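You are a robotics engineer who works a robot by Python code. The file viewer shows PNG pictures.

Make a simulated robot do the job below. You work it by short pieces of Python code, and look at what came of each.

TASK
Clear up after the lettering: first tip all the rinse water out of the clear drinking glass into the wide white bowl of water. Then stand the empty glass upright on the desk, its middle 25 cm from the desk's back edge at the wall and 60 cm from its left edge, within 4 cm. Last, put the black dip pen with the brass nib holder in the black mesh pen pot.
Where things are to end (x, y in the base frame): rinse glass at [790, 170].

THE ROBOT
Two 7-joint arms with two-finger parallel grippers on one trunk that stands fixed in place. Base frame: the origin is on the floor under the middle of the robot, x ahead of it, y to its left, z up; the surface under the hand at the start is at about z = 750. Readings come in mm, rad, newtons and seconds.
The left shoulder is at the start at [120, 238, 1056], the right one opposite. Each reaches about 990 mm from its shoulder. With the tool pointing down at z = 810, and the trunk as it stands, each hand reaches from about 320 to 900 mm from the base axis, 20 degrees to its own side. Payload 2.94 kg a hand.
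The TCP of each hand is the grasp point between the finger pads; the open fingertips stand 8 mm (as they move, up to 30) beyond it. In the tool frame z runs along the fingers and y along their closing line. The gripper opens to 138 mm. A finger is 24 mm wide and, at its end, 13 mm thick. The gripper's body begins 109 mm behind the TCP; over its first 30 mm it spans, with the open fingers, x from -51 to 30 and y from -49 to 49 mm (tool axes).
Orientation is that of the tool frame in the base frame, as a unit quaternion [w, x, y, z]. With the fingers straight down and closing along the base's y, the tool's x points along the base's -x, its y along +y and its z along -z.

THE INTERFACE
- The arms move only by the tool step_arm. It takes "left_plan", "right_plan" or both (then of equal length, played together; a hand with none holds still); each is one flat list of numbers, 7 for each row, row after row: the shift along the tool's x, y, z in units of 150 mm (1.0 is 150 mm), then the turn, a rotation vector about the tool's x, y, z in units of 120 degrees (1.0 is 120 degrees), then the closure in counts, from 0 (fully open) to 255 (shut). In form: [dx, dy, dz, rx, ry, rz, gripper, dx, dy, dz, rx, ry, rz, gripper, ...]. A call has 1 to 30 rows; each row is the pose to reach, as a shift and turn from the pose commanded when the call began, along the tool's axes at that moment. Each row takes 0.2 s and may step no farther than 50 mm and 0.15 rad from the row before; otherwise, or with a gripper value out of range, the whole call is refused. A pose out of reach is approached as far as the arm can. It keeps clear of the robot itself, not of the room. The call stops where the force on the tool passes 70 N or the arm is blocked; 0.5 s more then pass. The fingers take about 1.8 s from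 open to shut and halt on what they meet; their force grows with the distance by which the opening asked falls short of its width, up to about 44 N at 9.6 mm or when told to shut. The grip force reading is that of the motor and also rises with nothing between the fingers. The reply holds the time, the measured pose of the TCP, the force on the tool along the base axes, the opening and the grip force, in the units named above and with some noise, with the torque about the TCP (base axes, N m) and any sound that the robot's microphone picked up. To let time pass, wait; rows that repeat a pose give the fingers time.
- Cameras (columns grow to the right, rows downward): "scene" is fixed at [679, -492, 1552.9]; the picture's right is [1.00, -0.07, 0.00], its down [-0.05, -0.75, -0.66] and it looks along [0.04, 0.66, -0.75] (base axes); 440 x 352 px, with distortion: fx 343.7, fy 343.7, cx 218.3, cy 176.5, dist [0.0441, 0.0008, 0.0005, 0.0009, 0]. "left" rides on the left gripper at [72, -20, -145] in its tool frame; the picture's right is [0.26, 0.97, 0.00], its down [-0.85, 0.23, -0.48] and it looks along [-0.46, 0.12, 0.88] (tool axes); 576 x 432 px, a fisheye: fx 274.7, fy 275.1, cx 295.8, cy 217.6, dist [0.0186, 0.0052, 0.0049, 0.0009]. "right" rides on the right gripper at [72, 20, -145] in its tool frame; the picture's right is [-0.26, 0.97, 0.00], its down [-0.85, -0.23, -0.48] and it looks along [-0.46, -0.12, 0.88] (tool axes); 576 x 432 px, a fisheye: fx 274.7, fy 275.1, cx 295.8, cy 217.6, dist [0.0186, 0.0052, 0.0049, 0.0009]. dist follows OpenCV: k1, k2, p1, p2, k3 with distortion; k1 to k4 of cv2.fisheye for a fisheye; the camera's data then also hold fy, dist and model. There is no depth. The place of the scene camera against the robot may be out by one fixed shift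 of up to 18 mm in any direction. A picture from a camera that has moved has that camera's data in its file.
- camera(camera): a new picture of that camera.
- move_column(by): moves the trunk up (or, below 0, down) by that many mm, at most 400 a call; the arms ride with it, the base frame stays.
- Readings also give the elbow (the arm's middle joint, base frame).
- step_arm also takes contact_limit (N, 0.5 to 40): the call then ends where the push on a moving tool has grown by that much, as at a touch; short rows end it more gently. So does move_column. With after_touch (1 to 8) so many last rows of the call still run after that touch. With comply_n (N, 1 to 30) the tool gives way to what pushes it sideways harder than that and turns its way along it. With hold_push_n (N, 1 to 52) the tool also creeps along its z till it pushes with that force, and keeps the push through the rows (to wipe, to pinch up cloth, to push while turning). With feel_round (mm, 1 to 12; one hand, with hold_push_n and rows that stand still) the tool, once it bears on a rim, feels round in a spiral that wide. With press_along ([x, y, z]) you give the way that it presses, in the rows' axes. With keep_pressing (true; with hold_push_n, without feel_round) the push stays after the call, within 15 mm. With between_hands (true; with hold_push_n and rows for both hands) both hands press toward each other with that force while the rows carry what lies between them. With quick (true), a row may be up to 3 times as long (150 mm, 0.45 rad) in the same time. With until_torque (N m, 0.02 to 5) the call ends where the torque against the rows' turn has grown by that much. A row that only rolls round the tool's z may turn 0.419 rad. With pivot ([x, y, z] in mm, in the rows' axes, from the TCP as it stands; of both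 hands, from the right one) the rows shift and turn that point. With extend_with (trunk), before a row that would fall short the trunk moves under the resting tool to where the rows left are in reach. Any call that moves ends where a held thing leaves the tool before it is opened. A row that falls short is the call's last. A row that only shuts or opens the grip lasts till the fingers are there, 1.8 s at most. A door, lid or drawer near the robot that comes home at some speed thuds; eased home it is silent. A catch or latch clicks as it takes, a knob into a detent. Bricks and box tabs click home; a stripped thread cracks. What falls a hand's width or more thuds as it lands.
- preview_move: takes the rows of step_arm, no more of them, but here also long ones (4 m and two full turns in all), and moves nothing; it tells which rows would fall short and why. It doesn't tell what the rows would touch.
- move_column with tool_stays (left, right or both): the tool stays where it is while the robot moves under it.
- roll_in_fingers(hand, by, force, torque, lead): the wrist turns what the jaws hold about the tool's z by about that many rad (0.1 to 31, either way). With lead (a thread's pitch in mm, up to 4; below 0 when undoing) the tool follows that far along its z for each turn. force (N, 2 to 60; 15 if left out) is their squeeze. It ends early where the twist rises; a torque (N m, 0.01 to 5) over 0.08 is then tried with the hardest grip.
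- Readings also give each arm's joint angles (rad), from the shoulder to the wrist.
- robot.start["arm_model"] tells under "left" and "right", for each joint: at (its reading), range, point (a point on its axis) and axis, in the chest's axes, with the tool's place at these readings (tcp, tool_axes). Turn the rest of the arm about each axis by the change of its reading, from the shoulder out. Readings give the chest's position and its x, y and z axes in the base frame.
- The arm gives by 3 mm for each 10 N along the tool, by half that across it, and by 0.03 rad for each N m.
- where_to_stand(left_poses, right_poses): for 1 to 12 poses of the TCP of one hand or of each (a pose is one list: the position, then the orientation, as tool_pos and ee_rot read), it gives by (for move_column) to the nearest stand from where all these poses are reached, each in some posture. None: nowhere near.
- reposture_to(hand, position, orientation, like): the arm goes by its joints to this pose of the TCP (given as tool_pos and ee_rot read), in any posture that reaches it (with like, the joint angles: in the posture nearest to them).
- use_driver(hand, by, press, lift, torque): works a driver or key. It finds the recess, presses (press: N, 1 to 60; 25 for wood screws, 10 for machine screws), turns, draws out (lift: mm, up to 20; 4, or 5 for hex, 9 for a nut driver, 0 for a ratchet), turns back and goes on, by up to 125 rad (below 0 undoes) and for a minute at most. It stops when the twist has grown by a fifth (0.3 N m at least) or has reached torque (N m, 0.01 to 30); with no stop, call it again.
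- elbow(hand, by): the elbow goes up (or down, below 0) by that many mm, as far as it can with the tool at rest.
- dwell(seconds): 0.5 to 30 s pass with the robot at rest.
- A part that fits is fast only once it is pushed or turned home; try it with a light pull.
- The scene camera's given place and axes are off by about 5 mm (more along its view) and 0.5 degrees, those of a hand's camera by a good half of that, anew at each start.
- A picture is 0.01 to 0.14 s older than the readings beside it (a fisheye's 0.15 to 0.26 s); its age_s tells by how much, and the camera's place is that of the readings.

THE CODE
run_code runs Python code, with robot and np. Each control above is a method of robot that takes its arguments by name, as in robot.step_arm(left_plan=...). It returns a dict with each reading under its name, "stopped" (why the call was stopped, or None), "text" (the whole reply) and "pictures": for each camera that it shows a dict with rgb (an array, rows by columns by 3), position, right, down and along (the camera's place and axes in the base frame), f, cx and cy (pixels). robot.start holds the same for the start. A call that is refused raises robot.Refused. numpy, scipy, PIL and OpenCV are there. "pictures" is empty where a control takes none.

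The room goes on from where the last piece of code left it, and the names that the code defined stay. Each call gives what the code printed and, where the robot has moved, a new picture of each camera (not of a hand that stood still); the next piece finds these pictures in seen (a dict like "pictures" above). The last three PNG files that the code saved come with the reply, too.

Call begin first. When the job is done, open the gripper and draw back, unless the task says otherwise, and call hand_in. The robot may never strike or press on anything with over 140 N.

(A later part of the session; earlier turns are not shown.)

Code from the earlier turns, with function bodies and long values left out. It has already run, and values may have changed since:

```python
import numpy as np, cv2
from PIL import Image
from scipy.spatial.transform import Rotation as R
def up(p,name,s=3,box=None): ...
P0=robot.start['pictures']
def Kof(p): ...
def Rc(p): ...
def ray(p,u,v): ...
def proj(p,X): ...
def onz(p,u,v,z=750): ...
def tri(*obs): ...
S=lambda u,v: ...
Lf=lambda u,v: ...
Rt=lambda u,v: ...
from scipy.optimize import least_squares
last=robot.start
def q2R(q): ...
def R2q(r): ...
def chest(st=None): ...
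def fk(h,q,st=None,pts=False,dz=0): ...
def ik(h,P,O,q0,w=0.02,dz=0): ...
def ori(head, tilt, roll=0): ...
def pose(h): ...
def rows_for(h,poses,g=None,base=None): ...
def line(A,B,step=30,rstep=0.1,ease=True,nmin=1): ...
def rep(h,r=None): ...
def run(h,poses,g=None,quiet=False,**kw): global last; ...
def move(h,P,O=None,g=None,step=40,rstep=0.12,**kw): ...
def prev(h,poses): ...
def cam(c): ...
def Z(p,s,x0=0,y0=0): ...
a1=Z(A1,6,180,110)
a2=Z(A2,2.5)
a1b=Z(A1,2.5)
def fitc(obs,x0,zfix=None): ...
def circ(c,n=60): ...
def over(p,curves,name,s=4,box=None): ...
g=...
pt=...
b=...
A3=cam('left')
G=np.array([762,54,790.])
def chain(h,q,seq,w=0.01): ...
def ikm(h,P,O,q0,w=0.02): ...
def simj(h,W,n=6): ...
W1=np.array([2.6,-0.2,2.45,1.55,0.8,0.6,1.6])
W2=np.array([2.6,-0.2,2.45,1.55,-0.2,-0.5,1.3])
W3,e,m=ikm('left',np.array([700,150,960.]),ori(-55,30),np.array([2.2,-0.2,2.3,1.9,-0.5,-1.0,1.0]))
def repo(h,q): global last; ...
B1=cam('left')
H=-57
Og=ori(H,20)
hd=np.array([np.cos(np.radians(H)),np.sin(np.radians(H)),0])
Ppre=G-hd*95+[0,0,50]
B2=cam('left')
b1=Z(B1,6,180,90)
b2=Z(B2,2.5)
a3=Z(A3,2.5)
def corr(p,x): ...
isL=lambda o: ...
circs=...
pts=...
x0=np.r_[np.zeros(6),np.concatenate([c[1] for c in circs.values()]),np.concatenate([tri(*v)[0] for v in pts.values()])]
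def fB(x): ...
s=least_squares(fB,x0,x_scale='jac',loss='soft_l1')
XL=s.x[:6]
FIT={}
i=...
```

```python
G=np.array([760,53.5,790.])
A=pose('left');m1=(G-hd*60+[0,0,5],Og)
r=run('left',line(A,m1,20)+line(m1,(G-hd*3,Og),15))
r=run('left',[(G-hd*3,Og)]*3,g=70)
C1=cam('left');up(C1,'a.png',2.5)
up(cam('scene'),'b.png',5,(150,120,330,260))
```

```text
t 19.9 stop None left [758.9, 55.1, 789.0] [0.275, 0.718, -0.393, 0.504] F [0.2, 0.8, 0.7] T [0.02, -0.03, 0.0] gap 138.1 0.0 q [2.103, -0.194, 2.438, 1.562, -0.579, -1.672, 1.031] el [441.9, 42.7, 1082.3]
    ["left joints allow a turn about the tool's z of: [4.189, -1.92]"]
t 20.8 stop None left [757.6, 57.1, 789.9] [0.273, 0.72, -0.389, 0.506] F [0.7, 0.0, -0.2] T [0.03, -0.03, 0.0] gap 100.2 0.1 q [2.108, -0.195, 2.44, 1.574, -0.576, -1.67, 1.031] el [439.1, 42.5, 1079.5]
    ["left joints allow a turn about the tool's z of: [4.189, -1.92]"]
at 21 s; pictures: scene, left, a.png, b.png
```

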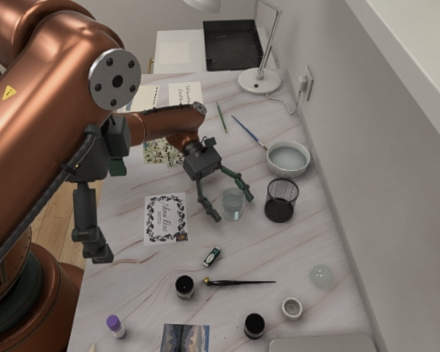

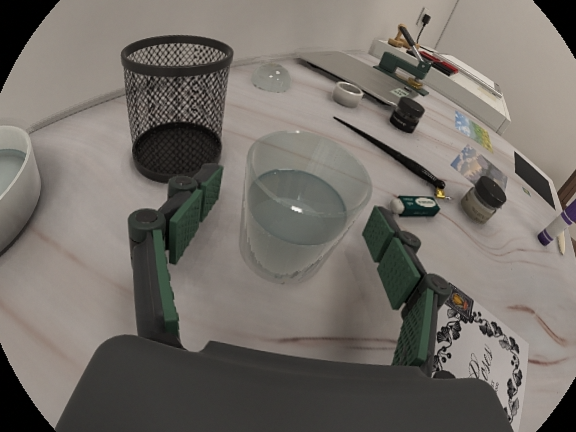

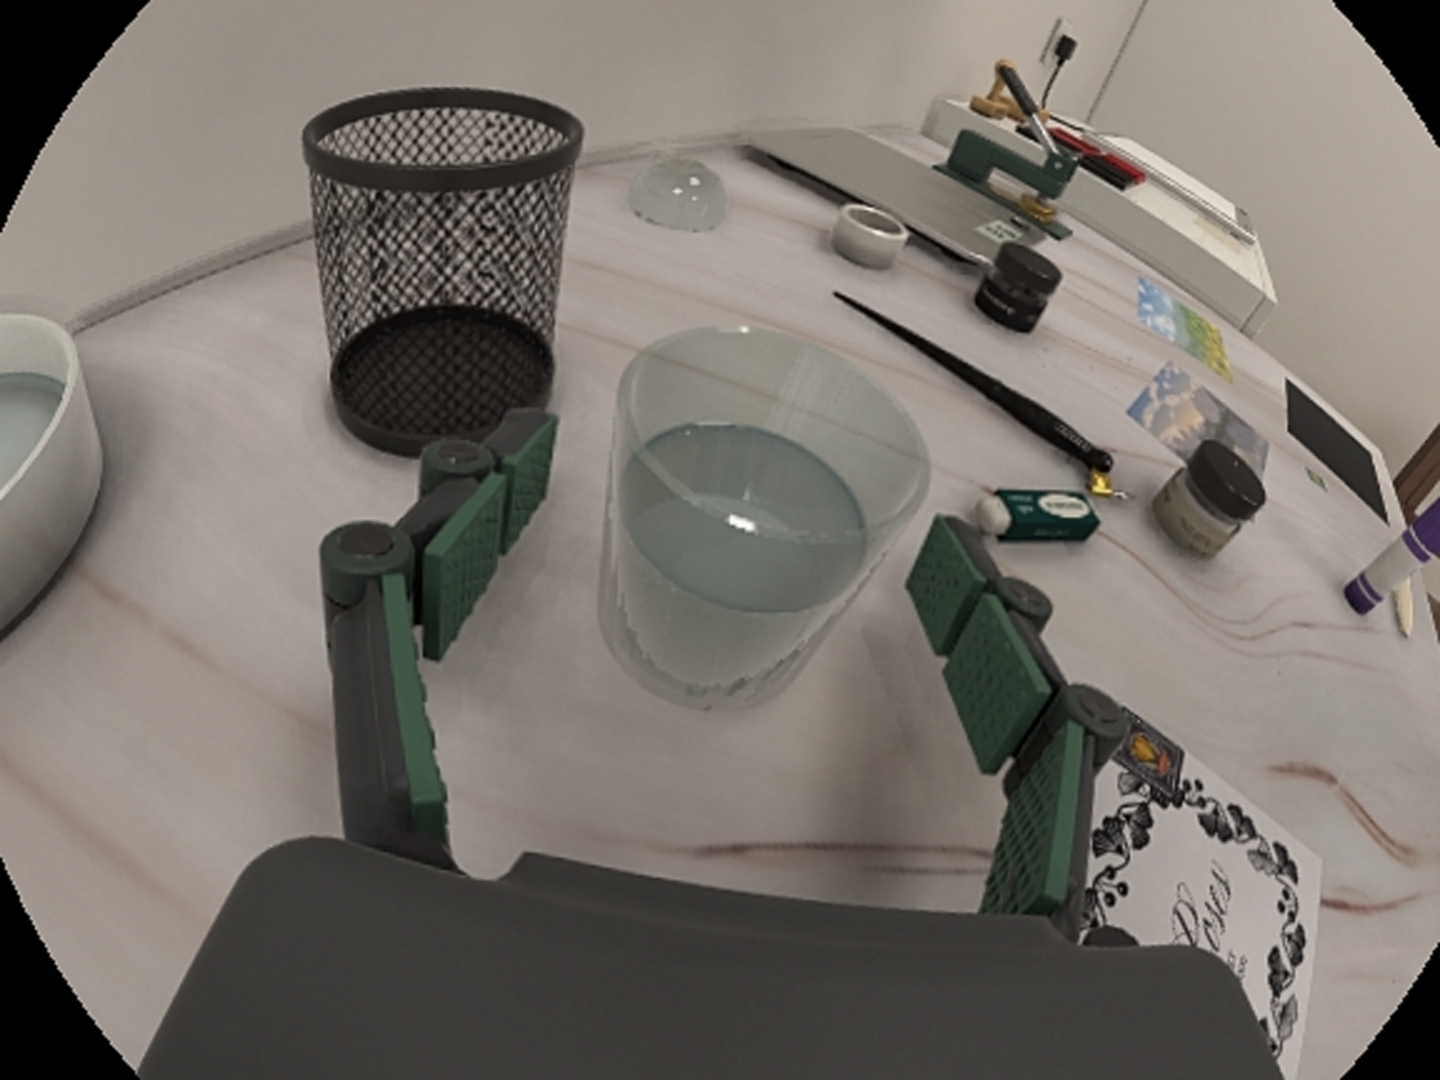

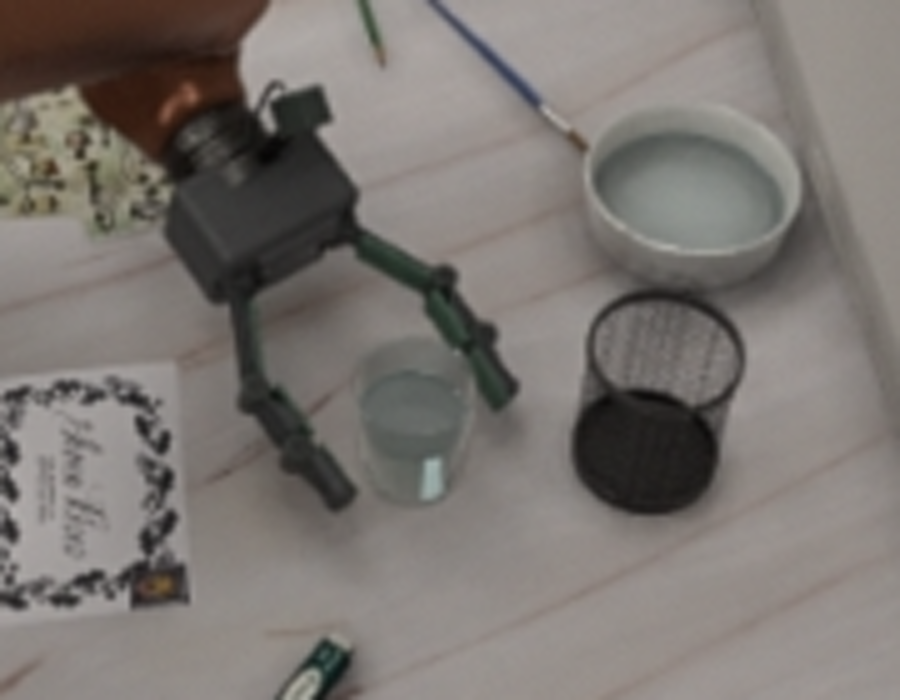

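```python
c1=Z(corr(C1,XL),2.5);Pt,Ot=pose('left')
def ontool(o,y,PO):
    p,u,v=o;d=PO[1].inv().apply(ray(p,u,v));c=PO[1].inv().apply(p['position']-PO[0]);return (c+d*(y-c[1])/d[1]).round(1)
for n,uv,y in[('Ltip top',(557,418),-50),('Ltip bot',(545,495),-50),('Lbase top',(515,462),-50),('Lbase bot',(505,553),-50),('L2 top',(503,478),-50),('L2 basebot',(440,658),-50),('Rtip top',(937,517),50),('Rtip bot',(906,585),50),('Rbase top',(982,580),50),('Rbase bot',(940,654),50),('R2 bot',(944,671),50),('R2 base bot',(985,773),50)]:
    print(n,ontool(c1(*uv),y,(Pt,Ot)))
print('glass',Ot.inv().apply(G-Pt))
print(fitc([c1(*x) for x in[(617,395),(650,347),(735,326),(830,353),(900,410),(931,470),(890,525),(820,540),(700,505)]],[760,54,824,34],824))
print(fitc([c1(*x) for x in[(603,640),(645,688),(710,711),(770,697)]],[760,54,824,29],751))
over(corr(C1,XL),[circ(FIT[k]) for k in circs],'a.png',4,(100,20,420,300))
```

```text
Ltip top [ 17.6 -50.    7.5]
Ltip bot [ -3.4 -50.    8.4]
Lbase top [ 20.3 -50.  -27.2]
Lbase bot [ -0.6 -50.  -26.1]
L2 top [ 20.1 -50.  -34.6]
L2 basebot [  1.1 -50.  -63.4]
Rtip top [14.  50.  16.2]
Rtip bot [-8.3 50.  16.7]
Rbase top [ 16.7  50.  -20.3]
Rbase bot [ -5.5  50.  -18.6]
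R2 bot [ -6.3  50.  -24. ]
R2 base bot [ -5.3  50.  -57.2]
glass [ 1.561 -0.033  4.036]
(array([762.9,  51.5, 824. ,  34.2]), array([ 0.3, -0.5,  0.6, -0. , -0.9,  1. , -0.3, -0.1, -0.1,  0. ]))
(array([762.8,  51.9, 824. ,  31.3]), array([ 0.1, -0.2,  0.2, -0.1,  0. ]))
at 21 s; pictures: a.png
```

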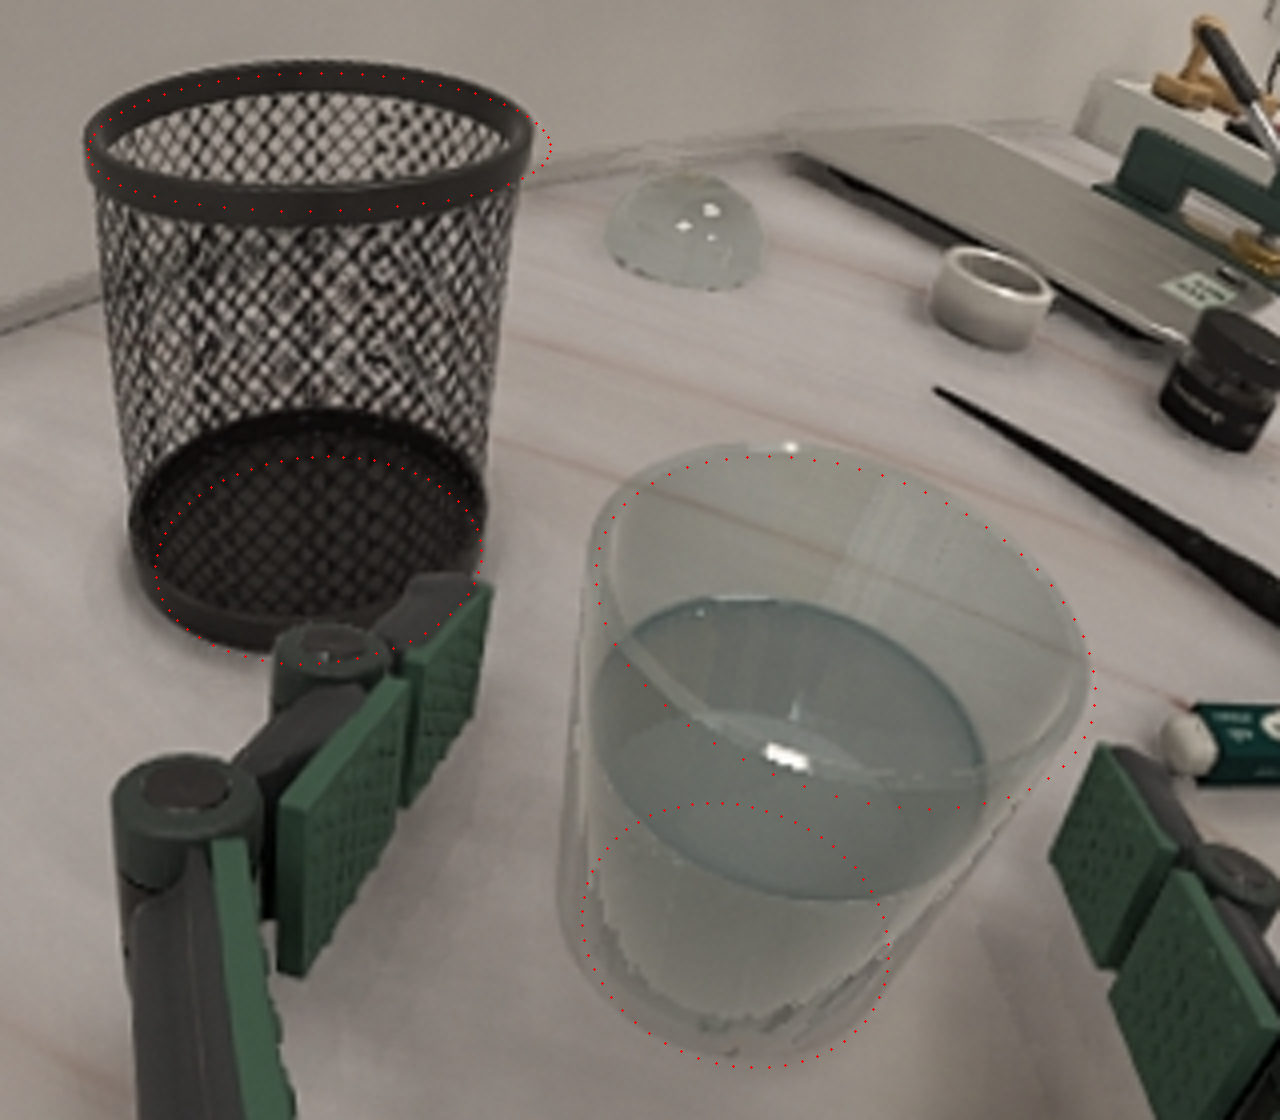

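```python
PO=pose('left')
r=run('left',[PO]*8,g=[90,110,122,130,138,146,153,153])
last=robot.dwell(seconds=1.0);rep('left')
F0=np.array(last['left_wrist_force'])
C2=cam('left');up(C2,'a.png',4,(120,80,440,360))
```

```text
t 23.1 stop None left [757.5, 57.5, 790.1] [0.273, 0.721, -0.389, 0.505] F [-0.6, 0.7, 3.1] T [0.06, -0.01, 0.04] gap 63.0 26.3 q [2.108, -0.195, 2.44, 1.574, -0.578, -1.669, 1.037] el [439.1, 42.5, 1079.5]
    ["left joints allow a turn about the tool's z of: [4.189, -1.92]"]
t 24.1 stop None left [757.7, 57.4, 790.1] [0.273, 0.721, -0.389, 0.505] F [-1.1, 0.3, 1.8] T [-0.02, 0.01, -0.02] gap 63.0 26.1 q [2.108, -0.195, 2.44, 1.573, -0.578, -1.669, 1.037] el [439.1, 42.5, 1079.5]
at 24 s; pictures: scene, left, a.png
```

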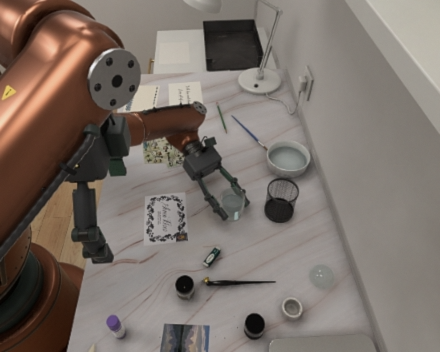

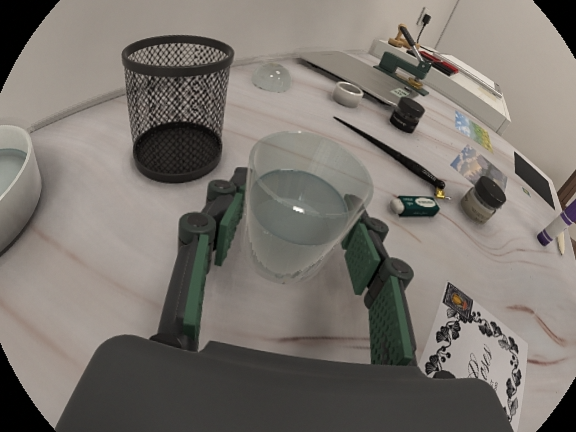

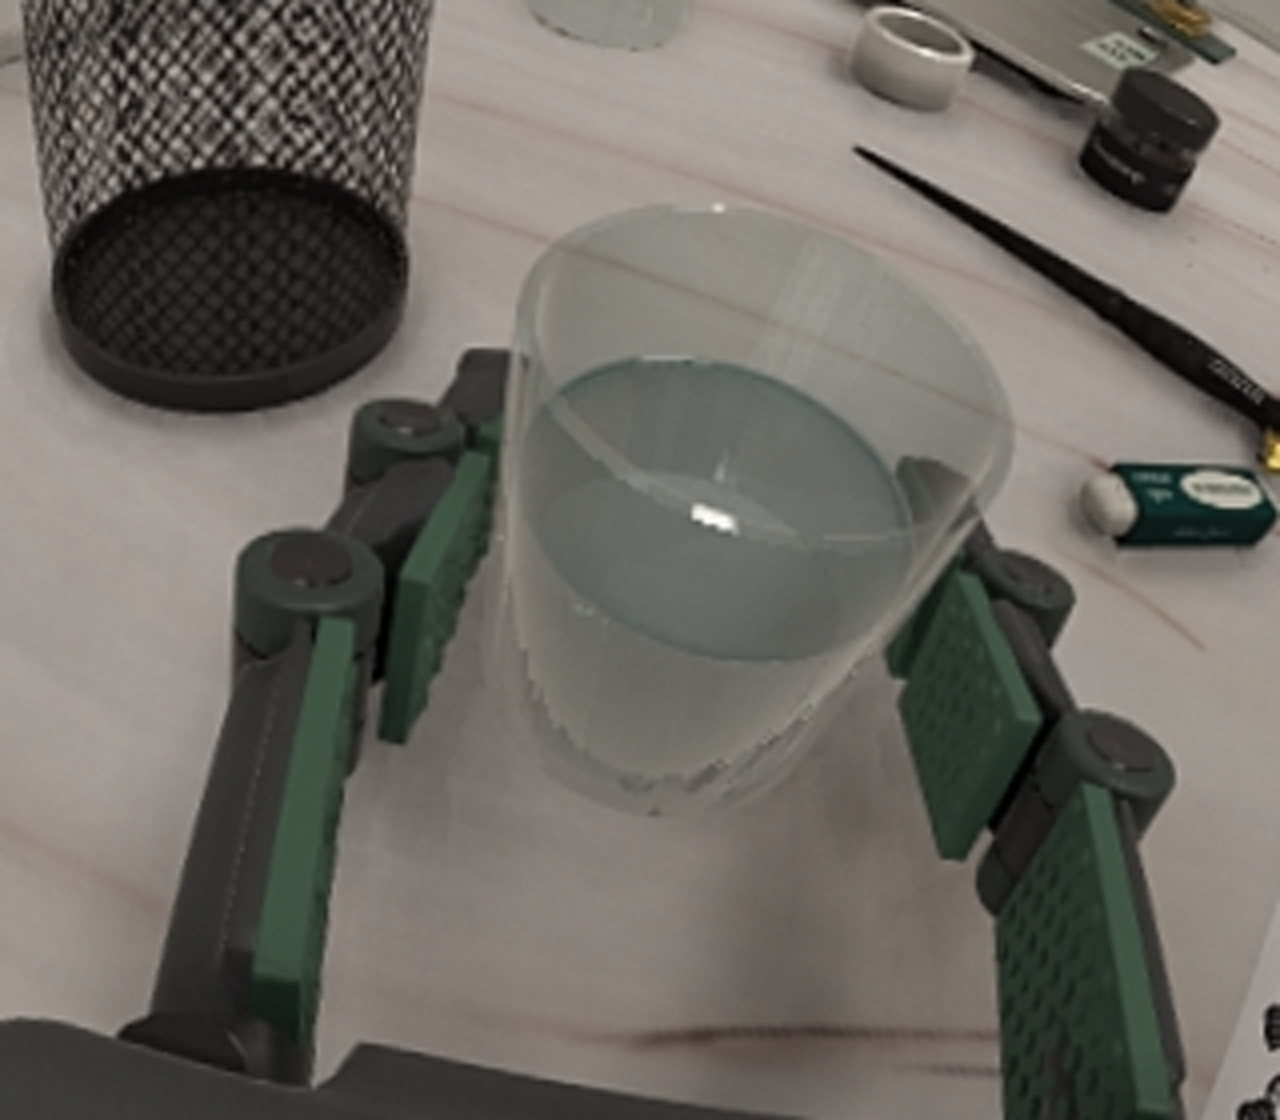

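```python
Pg,Og_=pose('left')
gb=Og_.inv().apply(np.array([762.3,52.3,750.])-Pg);ga=Og_.inv().apply([0,0,1.]);print(gb,ga)
r=run('left',[(Pg,Og_)]*2,g=160)
r=move('left',Pg+[0,0,85],Og_,step=15)
last=robot.dwell(seconds=2.0);rep('left')
C3=cam('left');up(C3,'a.png',4,(120,80,440,360))
```

```text
[-35.373  -1.079  20.068] [ 0.94   0.001 -0.341]
t 24.7 stop None left [757.7, 57.4, 790.1] [0.273, 0.721, -0.389, 0.505] F [-1.5, 0.5, 1.4] T [-0.03, -0.01, 0.0] gap 63.0 42.7 q [2.108, -0.195, 2.438, 1.573, -0.578, -1.669, 1.037] el [439.1, 42.5, 1079.5]
    ["left joints allow a turn about the tool's z of: [4.189, -1.92]"]
t 26.9 stop None left [758.8, 55.4, 875.6] [0.271, 0.723, -0.388, 0.504] F [0.4, 0.3, -0.1] T [0.03, -0.01, 0.0] gap 51.2 0.0 q [2.257, -0.202, 2.391, 1.637, -0.651, -1.702, 1.154] el [420.8, 26.0, 1129.5]
    ["left joints allow a turn about the tool's z of: [4.363, -1.92]"]
t 28.9 stop None left [758.9, 55.4, 875.7] [0.271, 0.723, -0.388, 0.504] F [-0.7, -0.2, -0.4] T [0.0, 0.03, 0.03] gap 51.2 0.3 q [2.257, -0.202, 2.391, 1.637, -0.651, -1.702, 1.154] el [423.1, 27.2, 1131.4]
at 29 s; pictures: scene, left, a.png
```

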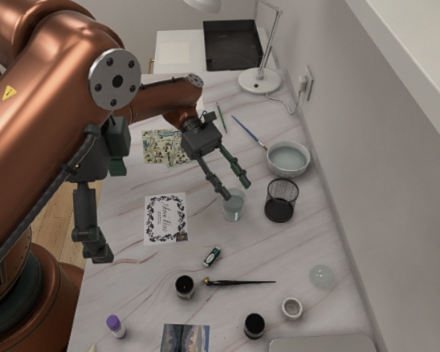

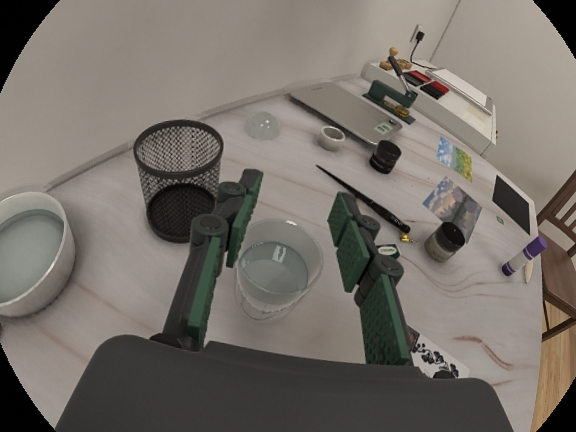

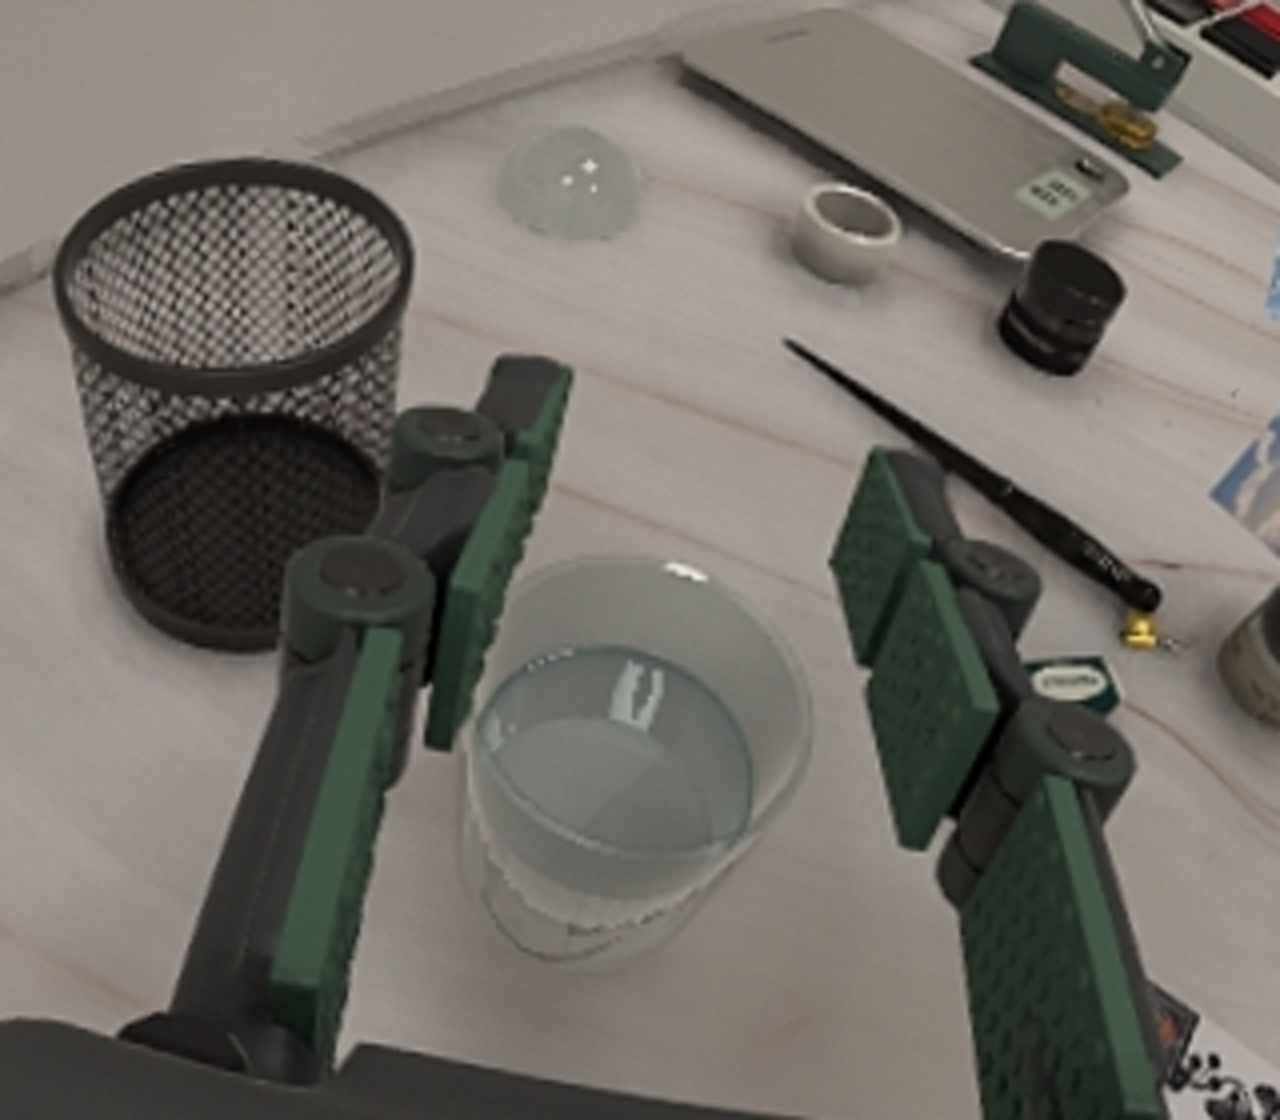

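```python
c3=Z(corr(C3,XL),4,120,80)
print(fitc([c3(*x) for x in[(530,575),(620,553),(720,575),(790,645),(813,725),(785,805),(720,848),(640,855),(560,830),(490,765)]],[760,54,824,34],824))
print(fitc([c3(*x) for x in[(465,870),(510,945),(580,968),(660,945)]],[760,54,824,29],751))
print(fitc([c3(*x) for x in[(478,735),(520,668),(600,646),(690,672),(752,780)]],[760,54,796,29],796))
c2=Z(corr(C2,XL),4,120,80)
print(fitc([c2(*x) for x in[(525,450),(560,388),(650,358),(780,385),(880,455),(912,530),(800,660),(680,635),(560,545)]],[760,54,796,29],796))
S1=cam('scene')
a=cv2.resize(P0['scene']['rgb'][160:240,195:275].copy(),None,fx=8,fy=8,interpolation=cv2.INTER_CUBIC);b_=cv2.resize(S1['rgb'][160:240,195:275].copy(),None,fx=8,fy=8,interpolation=cv2.INTER_CUBIC)
Image.fromarray(np.hstack([a,b_])).save('b.png')
over(corr(C3,XL),[circ([762.9,51.5,824,34.2]),circ([762.8,51.9,751,31])],'a.png',5,(180,160,400,350))
print(r['text'])
```

```text
(array([761.2,  50.7, 824. ,  34. ]), array([-0.3, -0.3,  1. , -0.2, -0.5, -0. ,  0.1,  0. ,  0.1,  0. ,  0. ]))
(array([760.1,  52.7, 824. ,  28.4]), array([-0.1,  0.3, -0.3,  0.1,  0. ]))
(array([761.5,  50.4, 796. ,  29.5]), array([-0. ,  0.2, -0.3,  0.2, -0.1,  0. ]))
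(array([760.9,  50.6, 796. ,  30.2]), array([ 0.6,  1. ,  0.1, -1.2,  0.3,  0.1,  1.1, -0.8, -1.1,  0. ]))
time: 26.9
left_tool_pos: [758.8, 55.4, 875.6]
left_ee_rot: [0.271, 0.723, -0.388, 0.504]
left_wrist_force: [0.4, 0.3, -0.1]
left_torque: [0.03, -0.01, 0.0]
left_finger_gap: 51.2
left_grasp_force: 0.0
left_joint angles: [2.257, -0.202, 2.391, 1.637, -0.651, -1.702, 1.154]
left_elbow: [420.8, 26.0, 1129.5]
right_tool_pos: [553.7, -201.6, 1146.9]
right_ee_rot: [-0.001, -0.001, 1.0, 0.001]
right_wrist_force: [-0.1, -0.5, 0.4]
right_torque: [0.0, 0.01, -0.02]
right_finger_gap: 138.2
right_grasp_force: 0.1
right_joint angles: [2.229, 1.19, -1.304, 1.393, -1.105, 2.018, -2.332]
right_elbow: [369.6, -450.0, 1241.2]
left joints allow a turn about the tool's z of: [4.363, -1.92]
trunk travel left (down, up): [-200.0, 534.0]
chest position: [78.5, -0.7, 1027.6]
chest axes: [[0.9759, 0.0001, -0.2181], [0.0, 1.0, 0.0004], [0.2181, -0.0004, 0.9759]]
at 29 s; pictures: b.png, a.png
```

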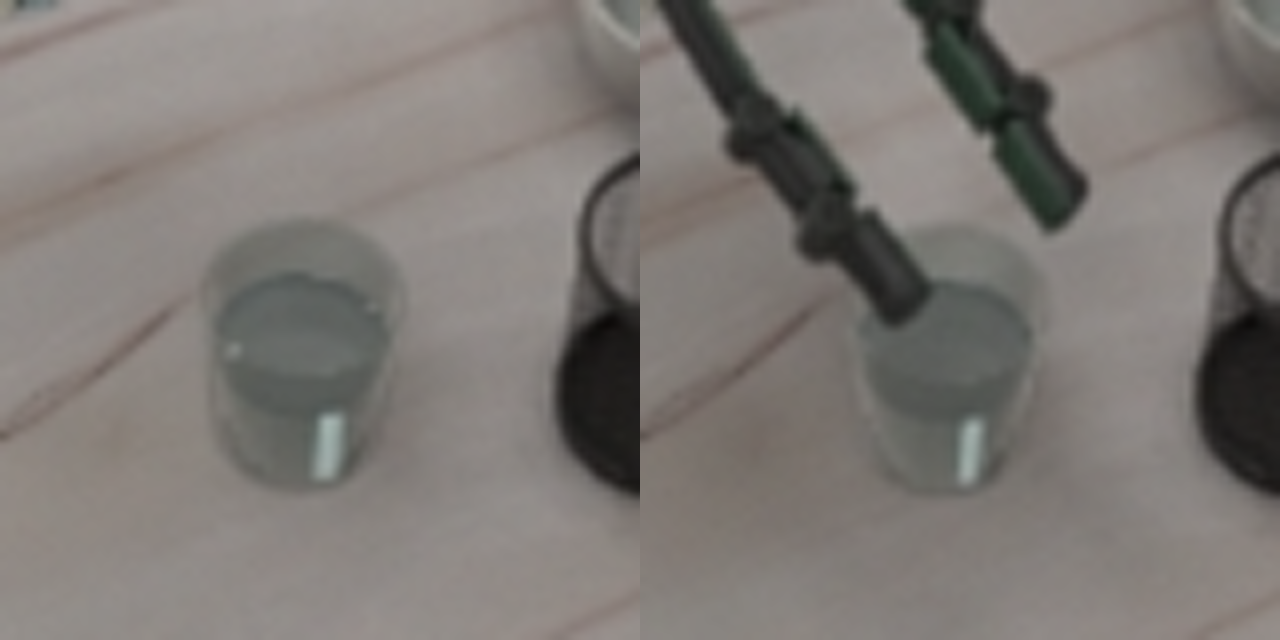

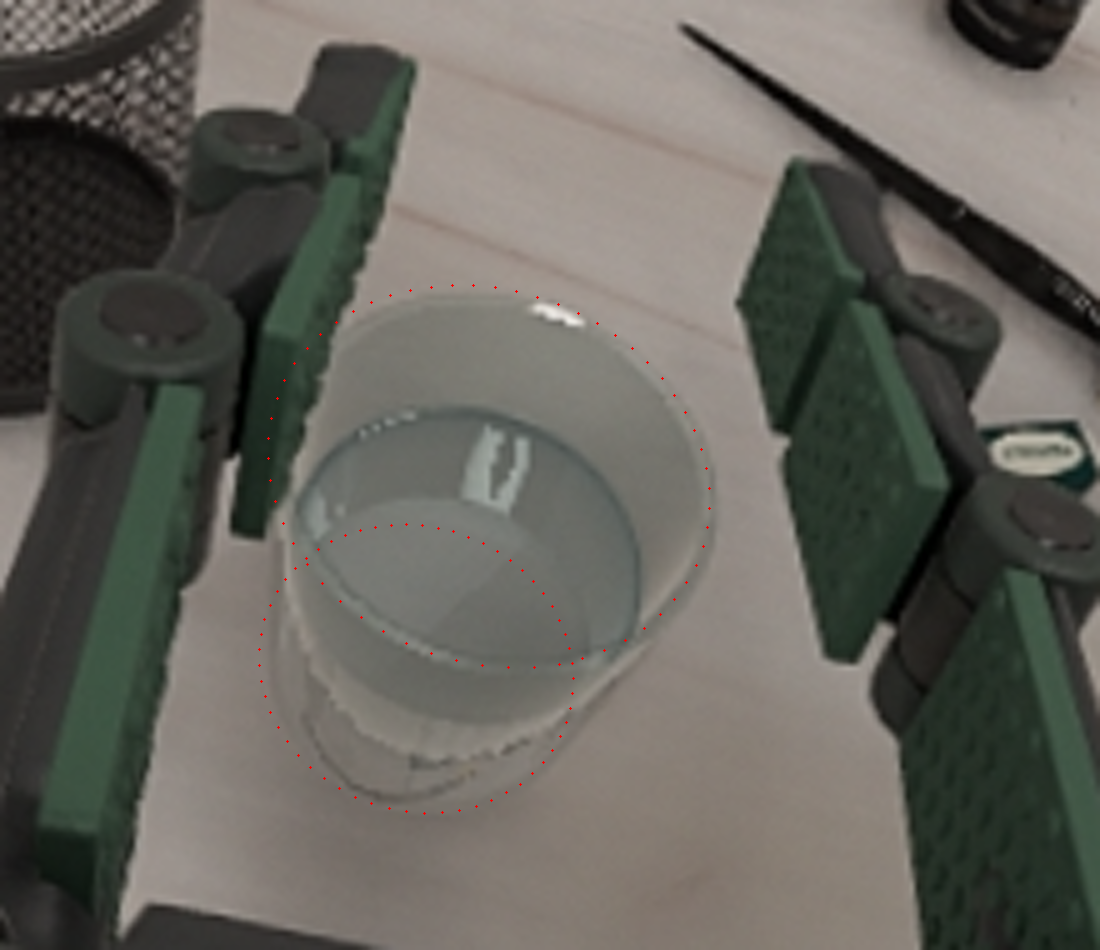

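```python
PO=pose('left')
r=run('left',[PO]*2,g=55)
G=np.array([761.5,51,788.])
r=move('left',G-hd*4,Og,step=15)
last=robot.dwell(seconds=1.0);rep('left')
C4=cam('left');up(C4,'a.png',4,(120,80,440,360))
```

```text
t 30.3 stop None left [759.0, 55.7, 875.6] [0.271, 0.723, -0.388, 0.503] F [-0.1, -0.7, -0.1] T [-0.03, 0.0, -0.02] gap 107.9 0.0 q [2.255, -0.202, 2.391, 1.637, -0.653, -1.702, 1.155] el [422.8, 26.5, 1128.7]
    ["left joints allow a turn about the tool's z of: [4.363, -1.92]"]
t 32.7 stop None left [758.6, 55.7, 787.8] [0.276, 0.719, -0.39, 0.505] F [-0.9, 0.0, -0.2] T [0.0, -0.02, 0.05] gap 107.9 0.1 q [2.1, -0.197, 2.433, 1.562, -0.571, -1.674, 1.04] el [441.1, 44.5, 1075.8]
    ["left joints allow a turn about the tool's z of: [4.189, -1.92]"]
t 33.7 stop None left [758.6, 55.6, 788.0] [0.276, 0.719, -0.39, 0.505] F [-0.4, -0.4, 0.1] T [-0.02, 0.0, 0.03] gap 107.9 0.0 q [2.1, -0.199, 2.433, 1.564, -0.571, -1.672, 1.04] el [440.8, 40.7, 1074.0]
at 34 s; pictures: scene, left, a.png
```

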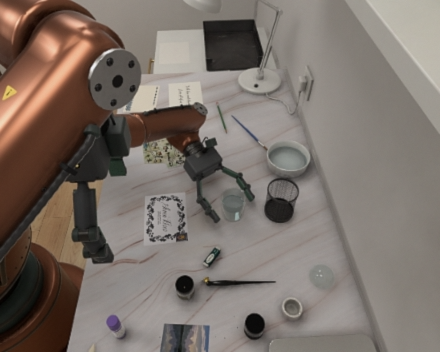

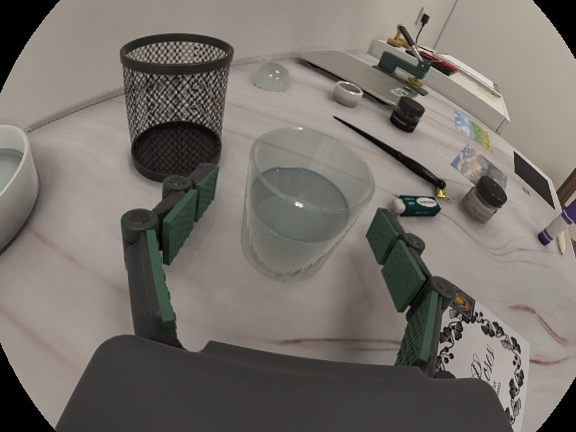

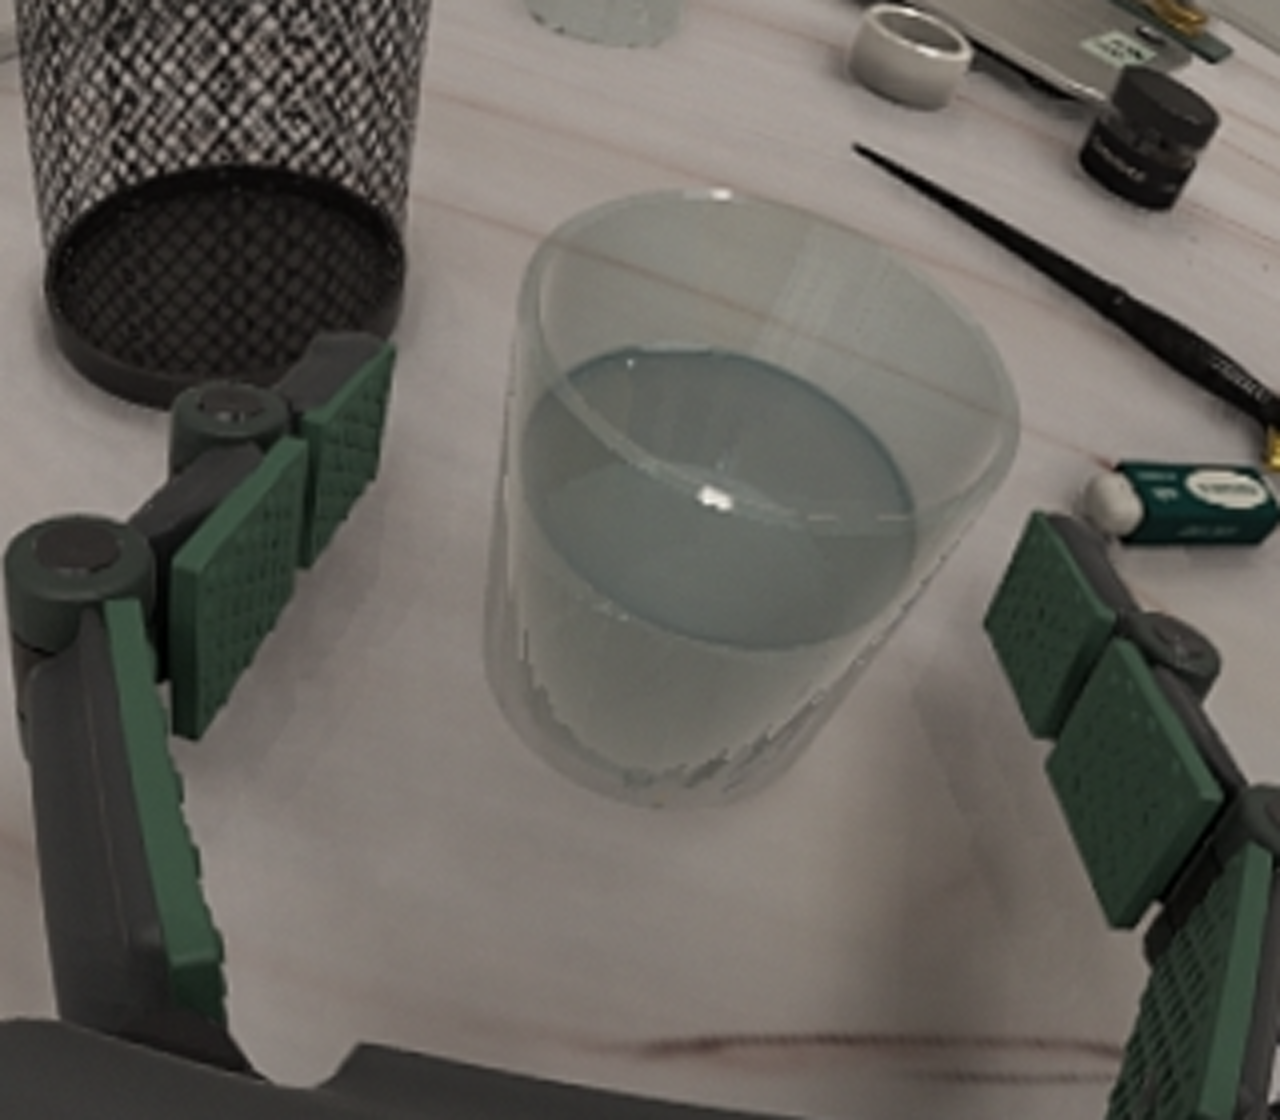

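```python
r=move('left',G-hd*1,Og,step=15)
PO=pose('left')
r=run('left',[PO]*8,g=[85,110,122,130,138,146,154,162])
last=robot.dwell(seconds=1.0);rep('left')
Pg,Og_=pose('left')
for dz in (3,6,9,12):
    run('left',[(Pg+[0,0,dz],Og_)]*4,quiet=True,contact_limit=12)
    print(last['left_tool_pos'],last['left_wrist_force'],last['left_torque'],last['left_finger_gap'],last['left_grasp_force'],last['stopped'])
    if last['stopped'] or abs(last['left_finger_gap']-63)>3: break
C5=cam('left');up(C5,'a.png',4,(120,80,440,360))
```

```text
t 34.6 stop None left [760.0, 51.3, 788.7] [0.276, 0.719, -0.39, 0.505] F [0.1, 0.4, -0.3] T [-0.05, 0.02, 0.01] gap 107.9 0.0 q [2.101, -0.204, 2.435, 1.559, -0.565, -1.663, 1.045] el [438.7, 39.6, 1078.1]
    ["left joints allow a turn about the tool's z of: [4.189, -1.92]"]
t 36.9 stop None left [760.2, 51.4, 788.9] [0.276, 0.719, -0.391, 0.504] F [-1.3, 0.7, 0.8] T [-0.01, -0.03, -0.04] gap 62.2 43.2 q [2.101, -0.204, 2.433, 1.555, -0.567, -1.663, 1.049] el [438.7, 39.6, 1078.1]
    ["left joints allow a turn about the tool's z of: [4.189, -1.92]"]
t 37.9 stop None left [760.2, 51.4, 788.9] [0.276, 0.719, -0.391, 0.504] F [-1.3, 0.3, 1.3] T [-0.04, 0.0, -0.02] gap 62.2 43.1 q [2.101, -0.204, 2.433, 1.555, -0.567, -1.663, 1.049] el [438.7, 39.6, 1078.1]
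[760.3, 50.6, 789.8] [0.3, 0.8, -2.1] [0.0, 0.04, -0.03] 62.2 43.0 None
[761.8, 51.4, 795.6] [-0.7, -0.6, -2.1] [-0.02, 0.03, 0.0] 62.2 43.3 None
[758.3, 51.3, 798.1] [0.0, 0.7, -2.4] [-0.01, 0.0, -0.02] 62.2 43.0 None
[761.2, 51.7, 800.5] [0.5, 0.1, -3.0] [-0.06, -0.01, 0.0] 62.2 43.0 None
at 42 s; pictures: scene, left, a.png
```

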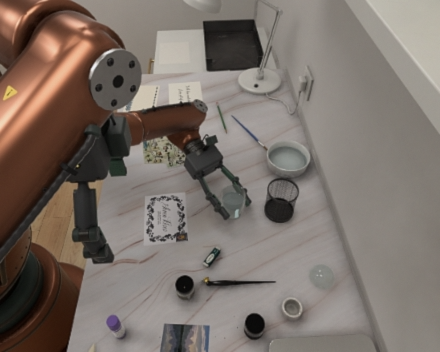

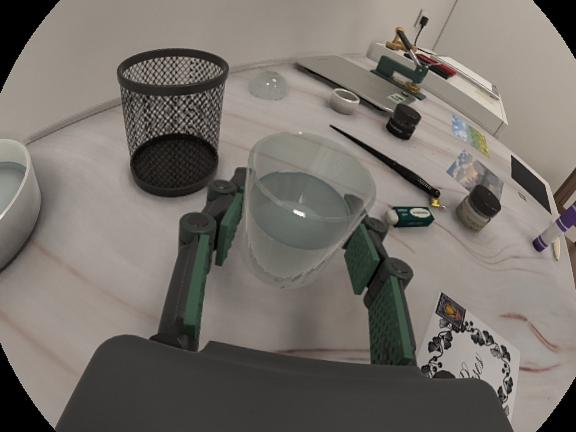

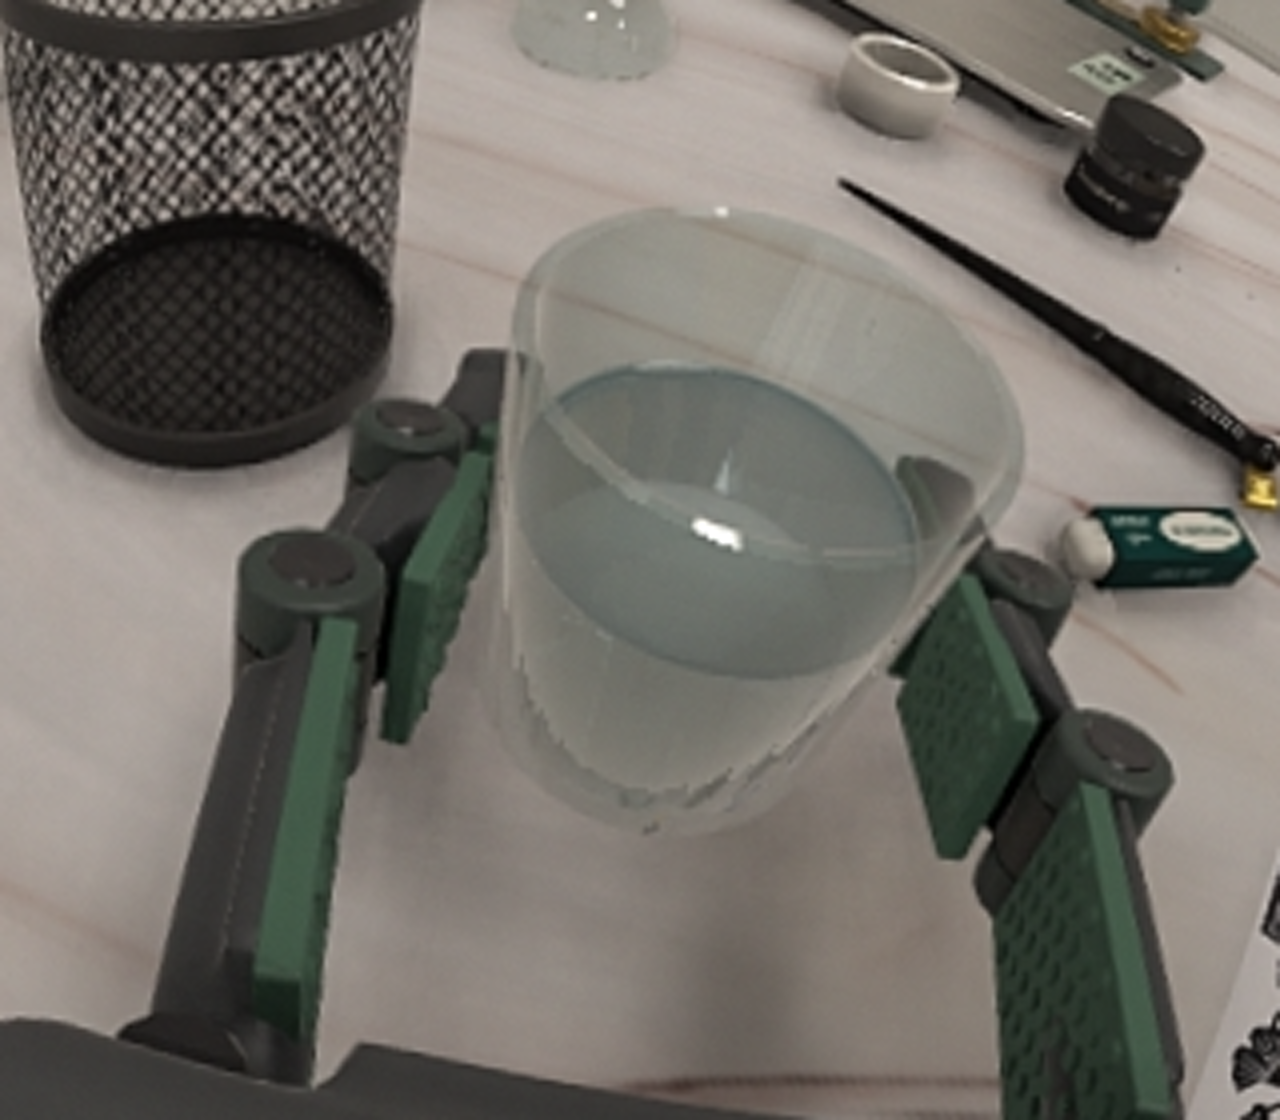

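```python
last=robot.dwell(seconds=3.0);rep('left')
for dz in (25,45):
    r=move('left',Pg+[0,0,dz],Og_,step=6)
    if last['stopped'] or abs(last['left_finger_gap']-62.2)>1: break
last=robot.dwell(seconds=2.0);rep('left')
C6=cam('left')
def pair(p1,p2,name,box,s=4):
    Image.fromarray(np.hstack([cv2.resize(p['rgb'][box[1]:box[3],box[0]:box[2]].copy(),None,fx=s,fy=s,interpolation=cv2.INTER_CUBIC) for p in(p1,p2)])).save(name)
pair(C5,C6,'a.png',(220,110,400,310))
```

```text
t 44.9 stop None left [761.1, 51.6, 800.4] [0.274, 0.718, -0.391, 0.506] F [-0.1, -0.6, -2.1] T [0.0, -0.01, -0.01] gap 62.2 42.9 q [2.122, -0.206, 2.426, 1.573, -0.572, -1.672, 1.056] el [439.3, 36.6, 1081.0]
t 46.1 stop None left [759.8, 51.8, 814.8] [0.277, 0.719, -0.394, 0.501] F [-0.2, -0.2, -3.6] T [0.01, 0.01, 0.04] gap 62.2 43.1 q [2.145, -0.204, 2.416, 1.58, -0.595, -1.684, 1.082] el [437.0, 34.8, 1093.8]
    ["left joints allow a turn about the tool's z of: [4.363, -1.92]"]
t 47.6 stop None left [759.1, 53.2, 833.8] [0.274, 0.719, -0.391, 0.506] F [0.0, 0.0, -2.6] T [0.03, 0.01, -0.01] gap 62.2 43.2 q [2.178, -0.209, 2.409, 1.606, -0.6, -1.691, 1.096] el [431.5, 29.9, 1101.6]
    ["left joints allow a turn about the tool's z of: [4.363, -1.92]"]
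t 49.6 stop None left [759.1, 53.4, 833.6] [0.274, 0.719, -0.392, 0.505] F [-0.3, -0.1, -2.0] T [0.0, -0.01, -0.02] gap 62.2 43.3 q [2.178, -0.209, 2.41, 1.606, -0.6, -1.691, 1.096] el [431.5, 29.9, 1101.6]
at 50 s; pictures: scene, left, a.png
```

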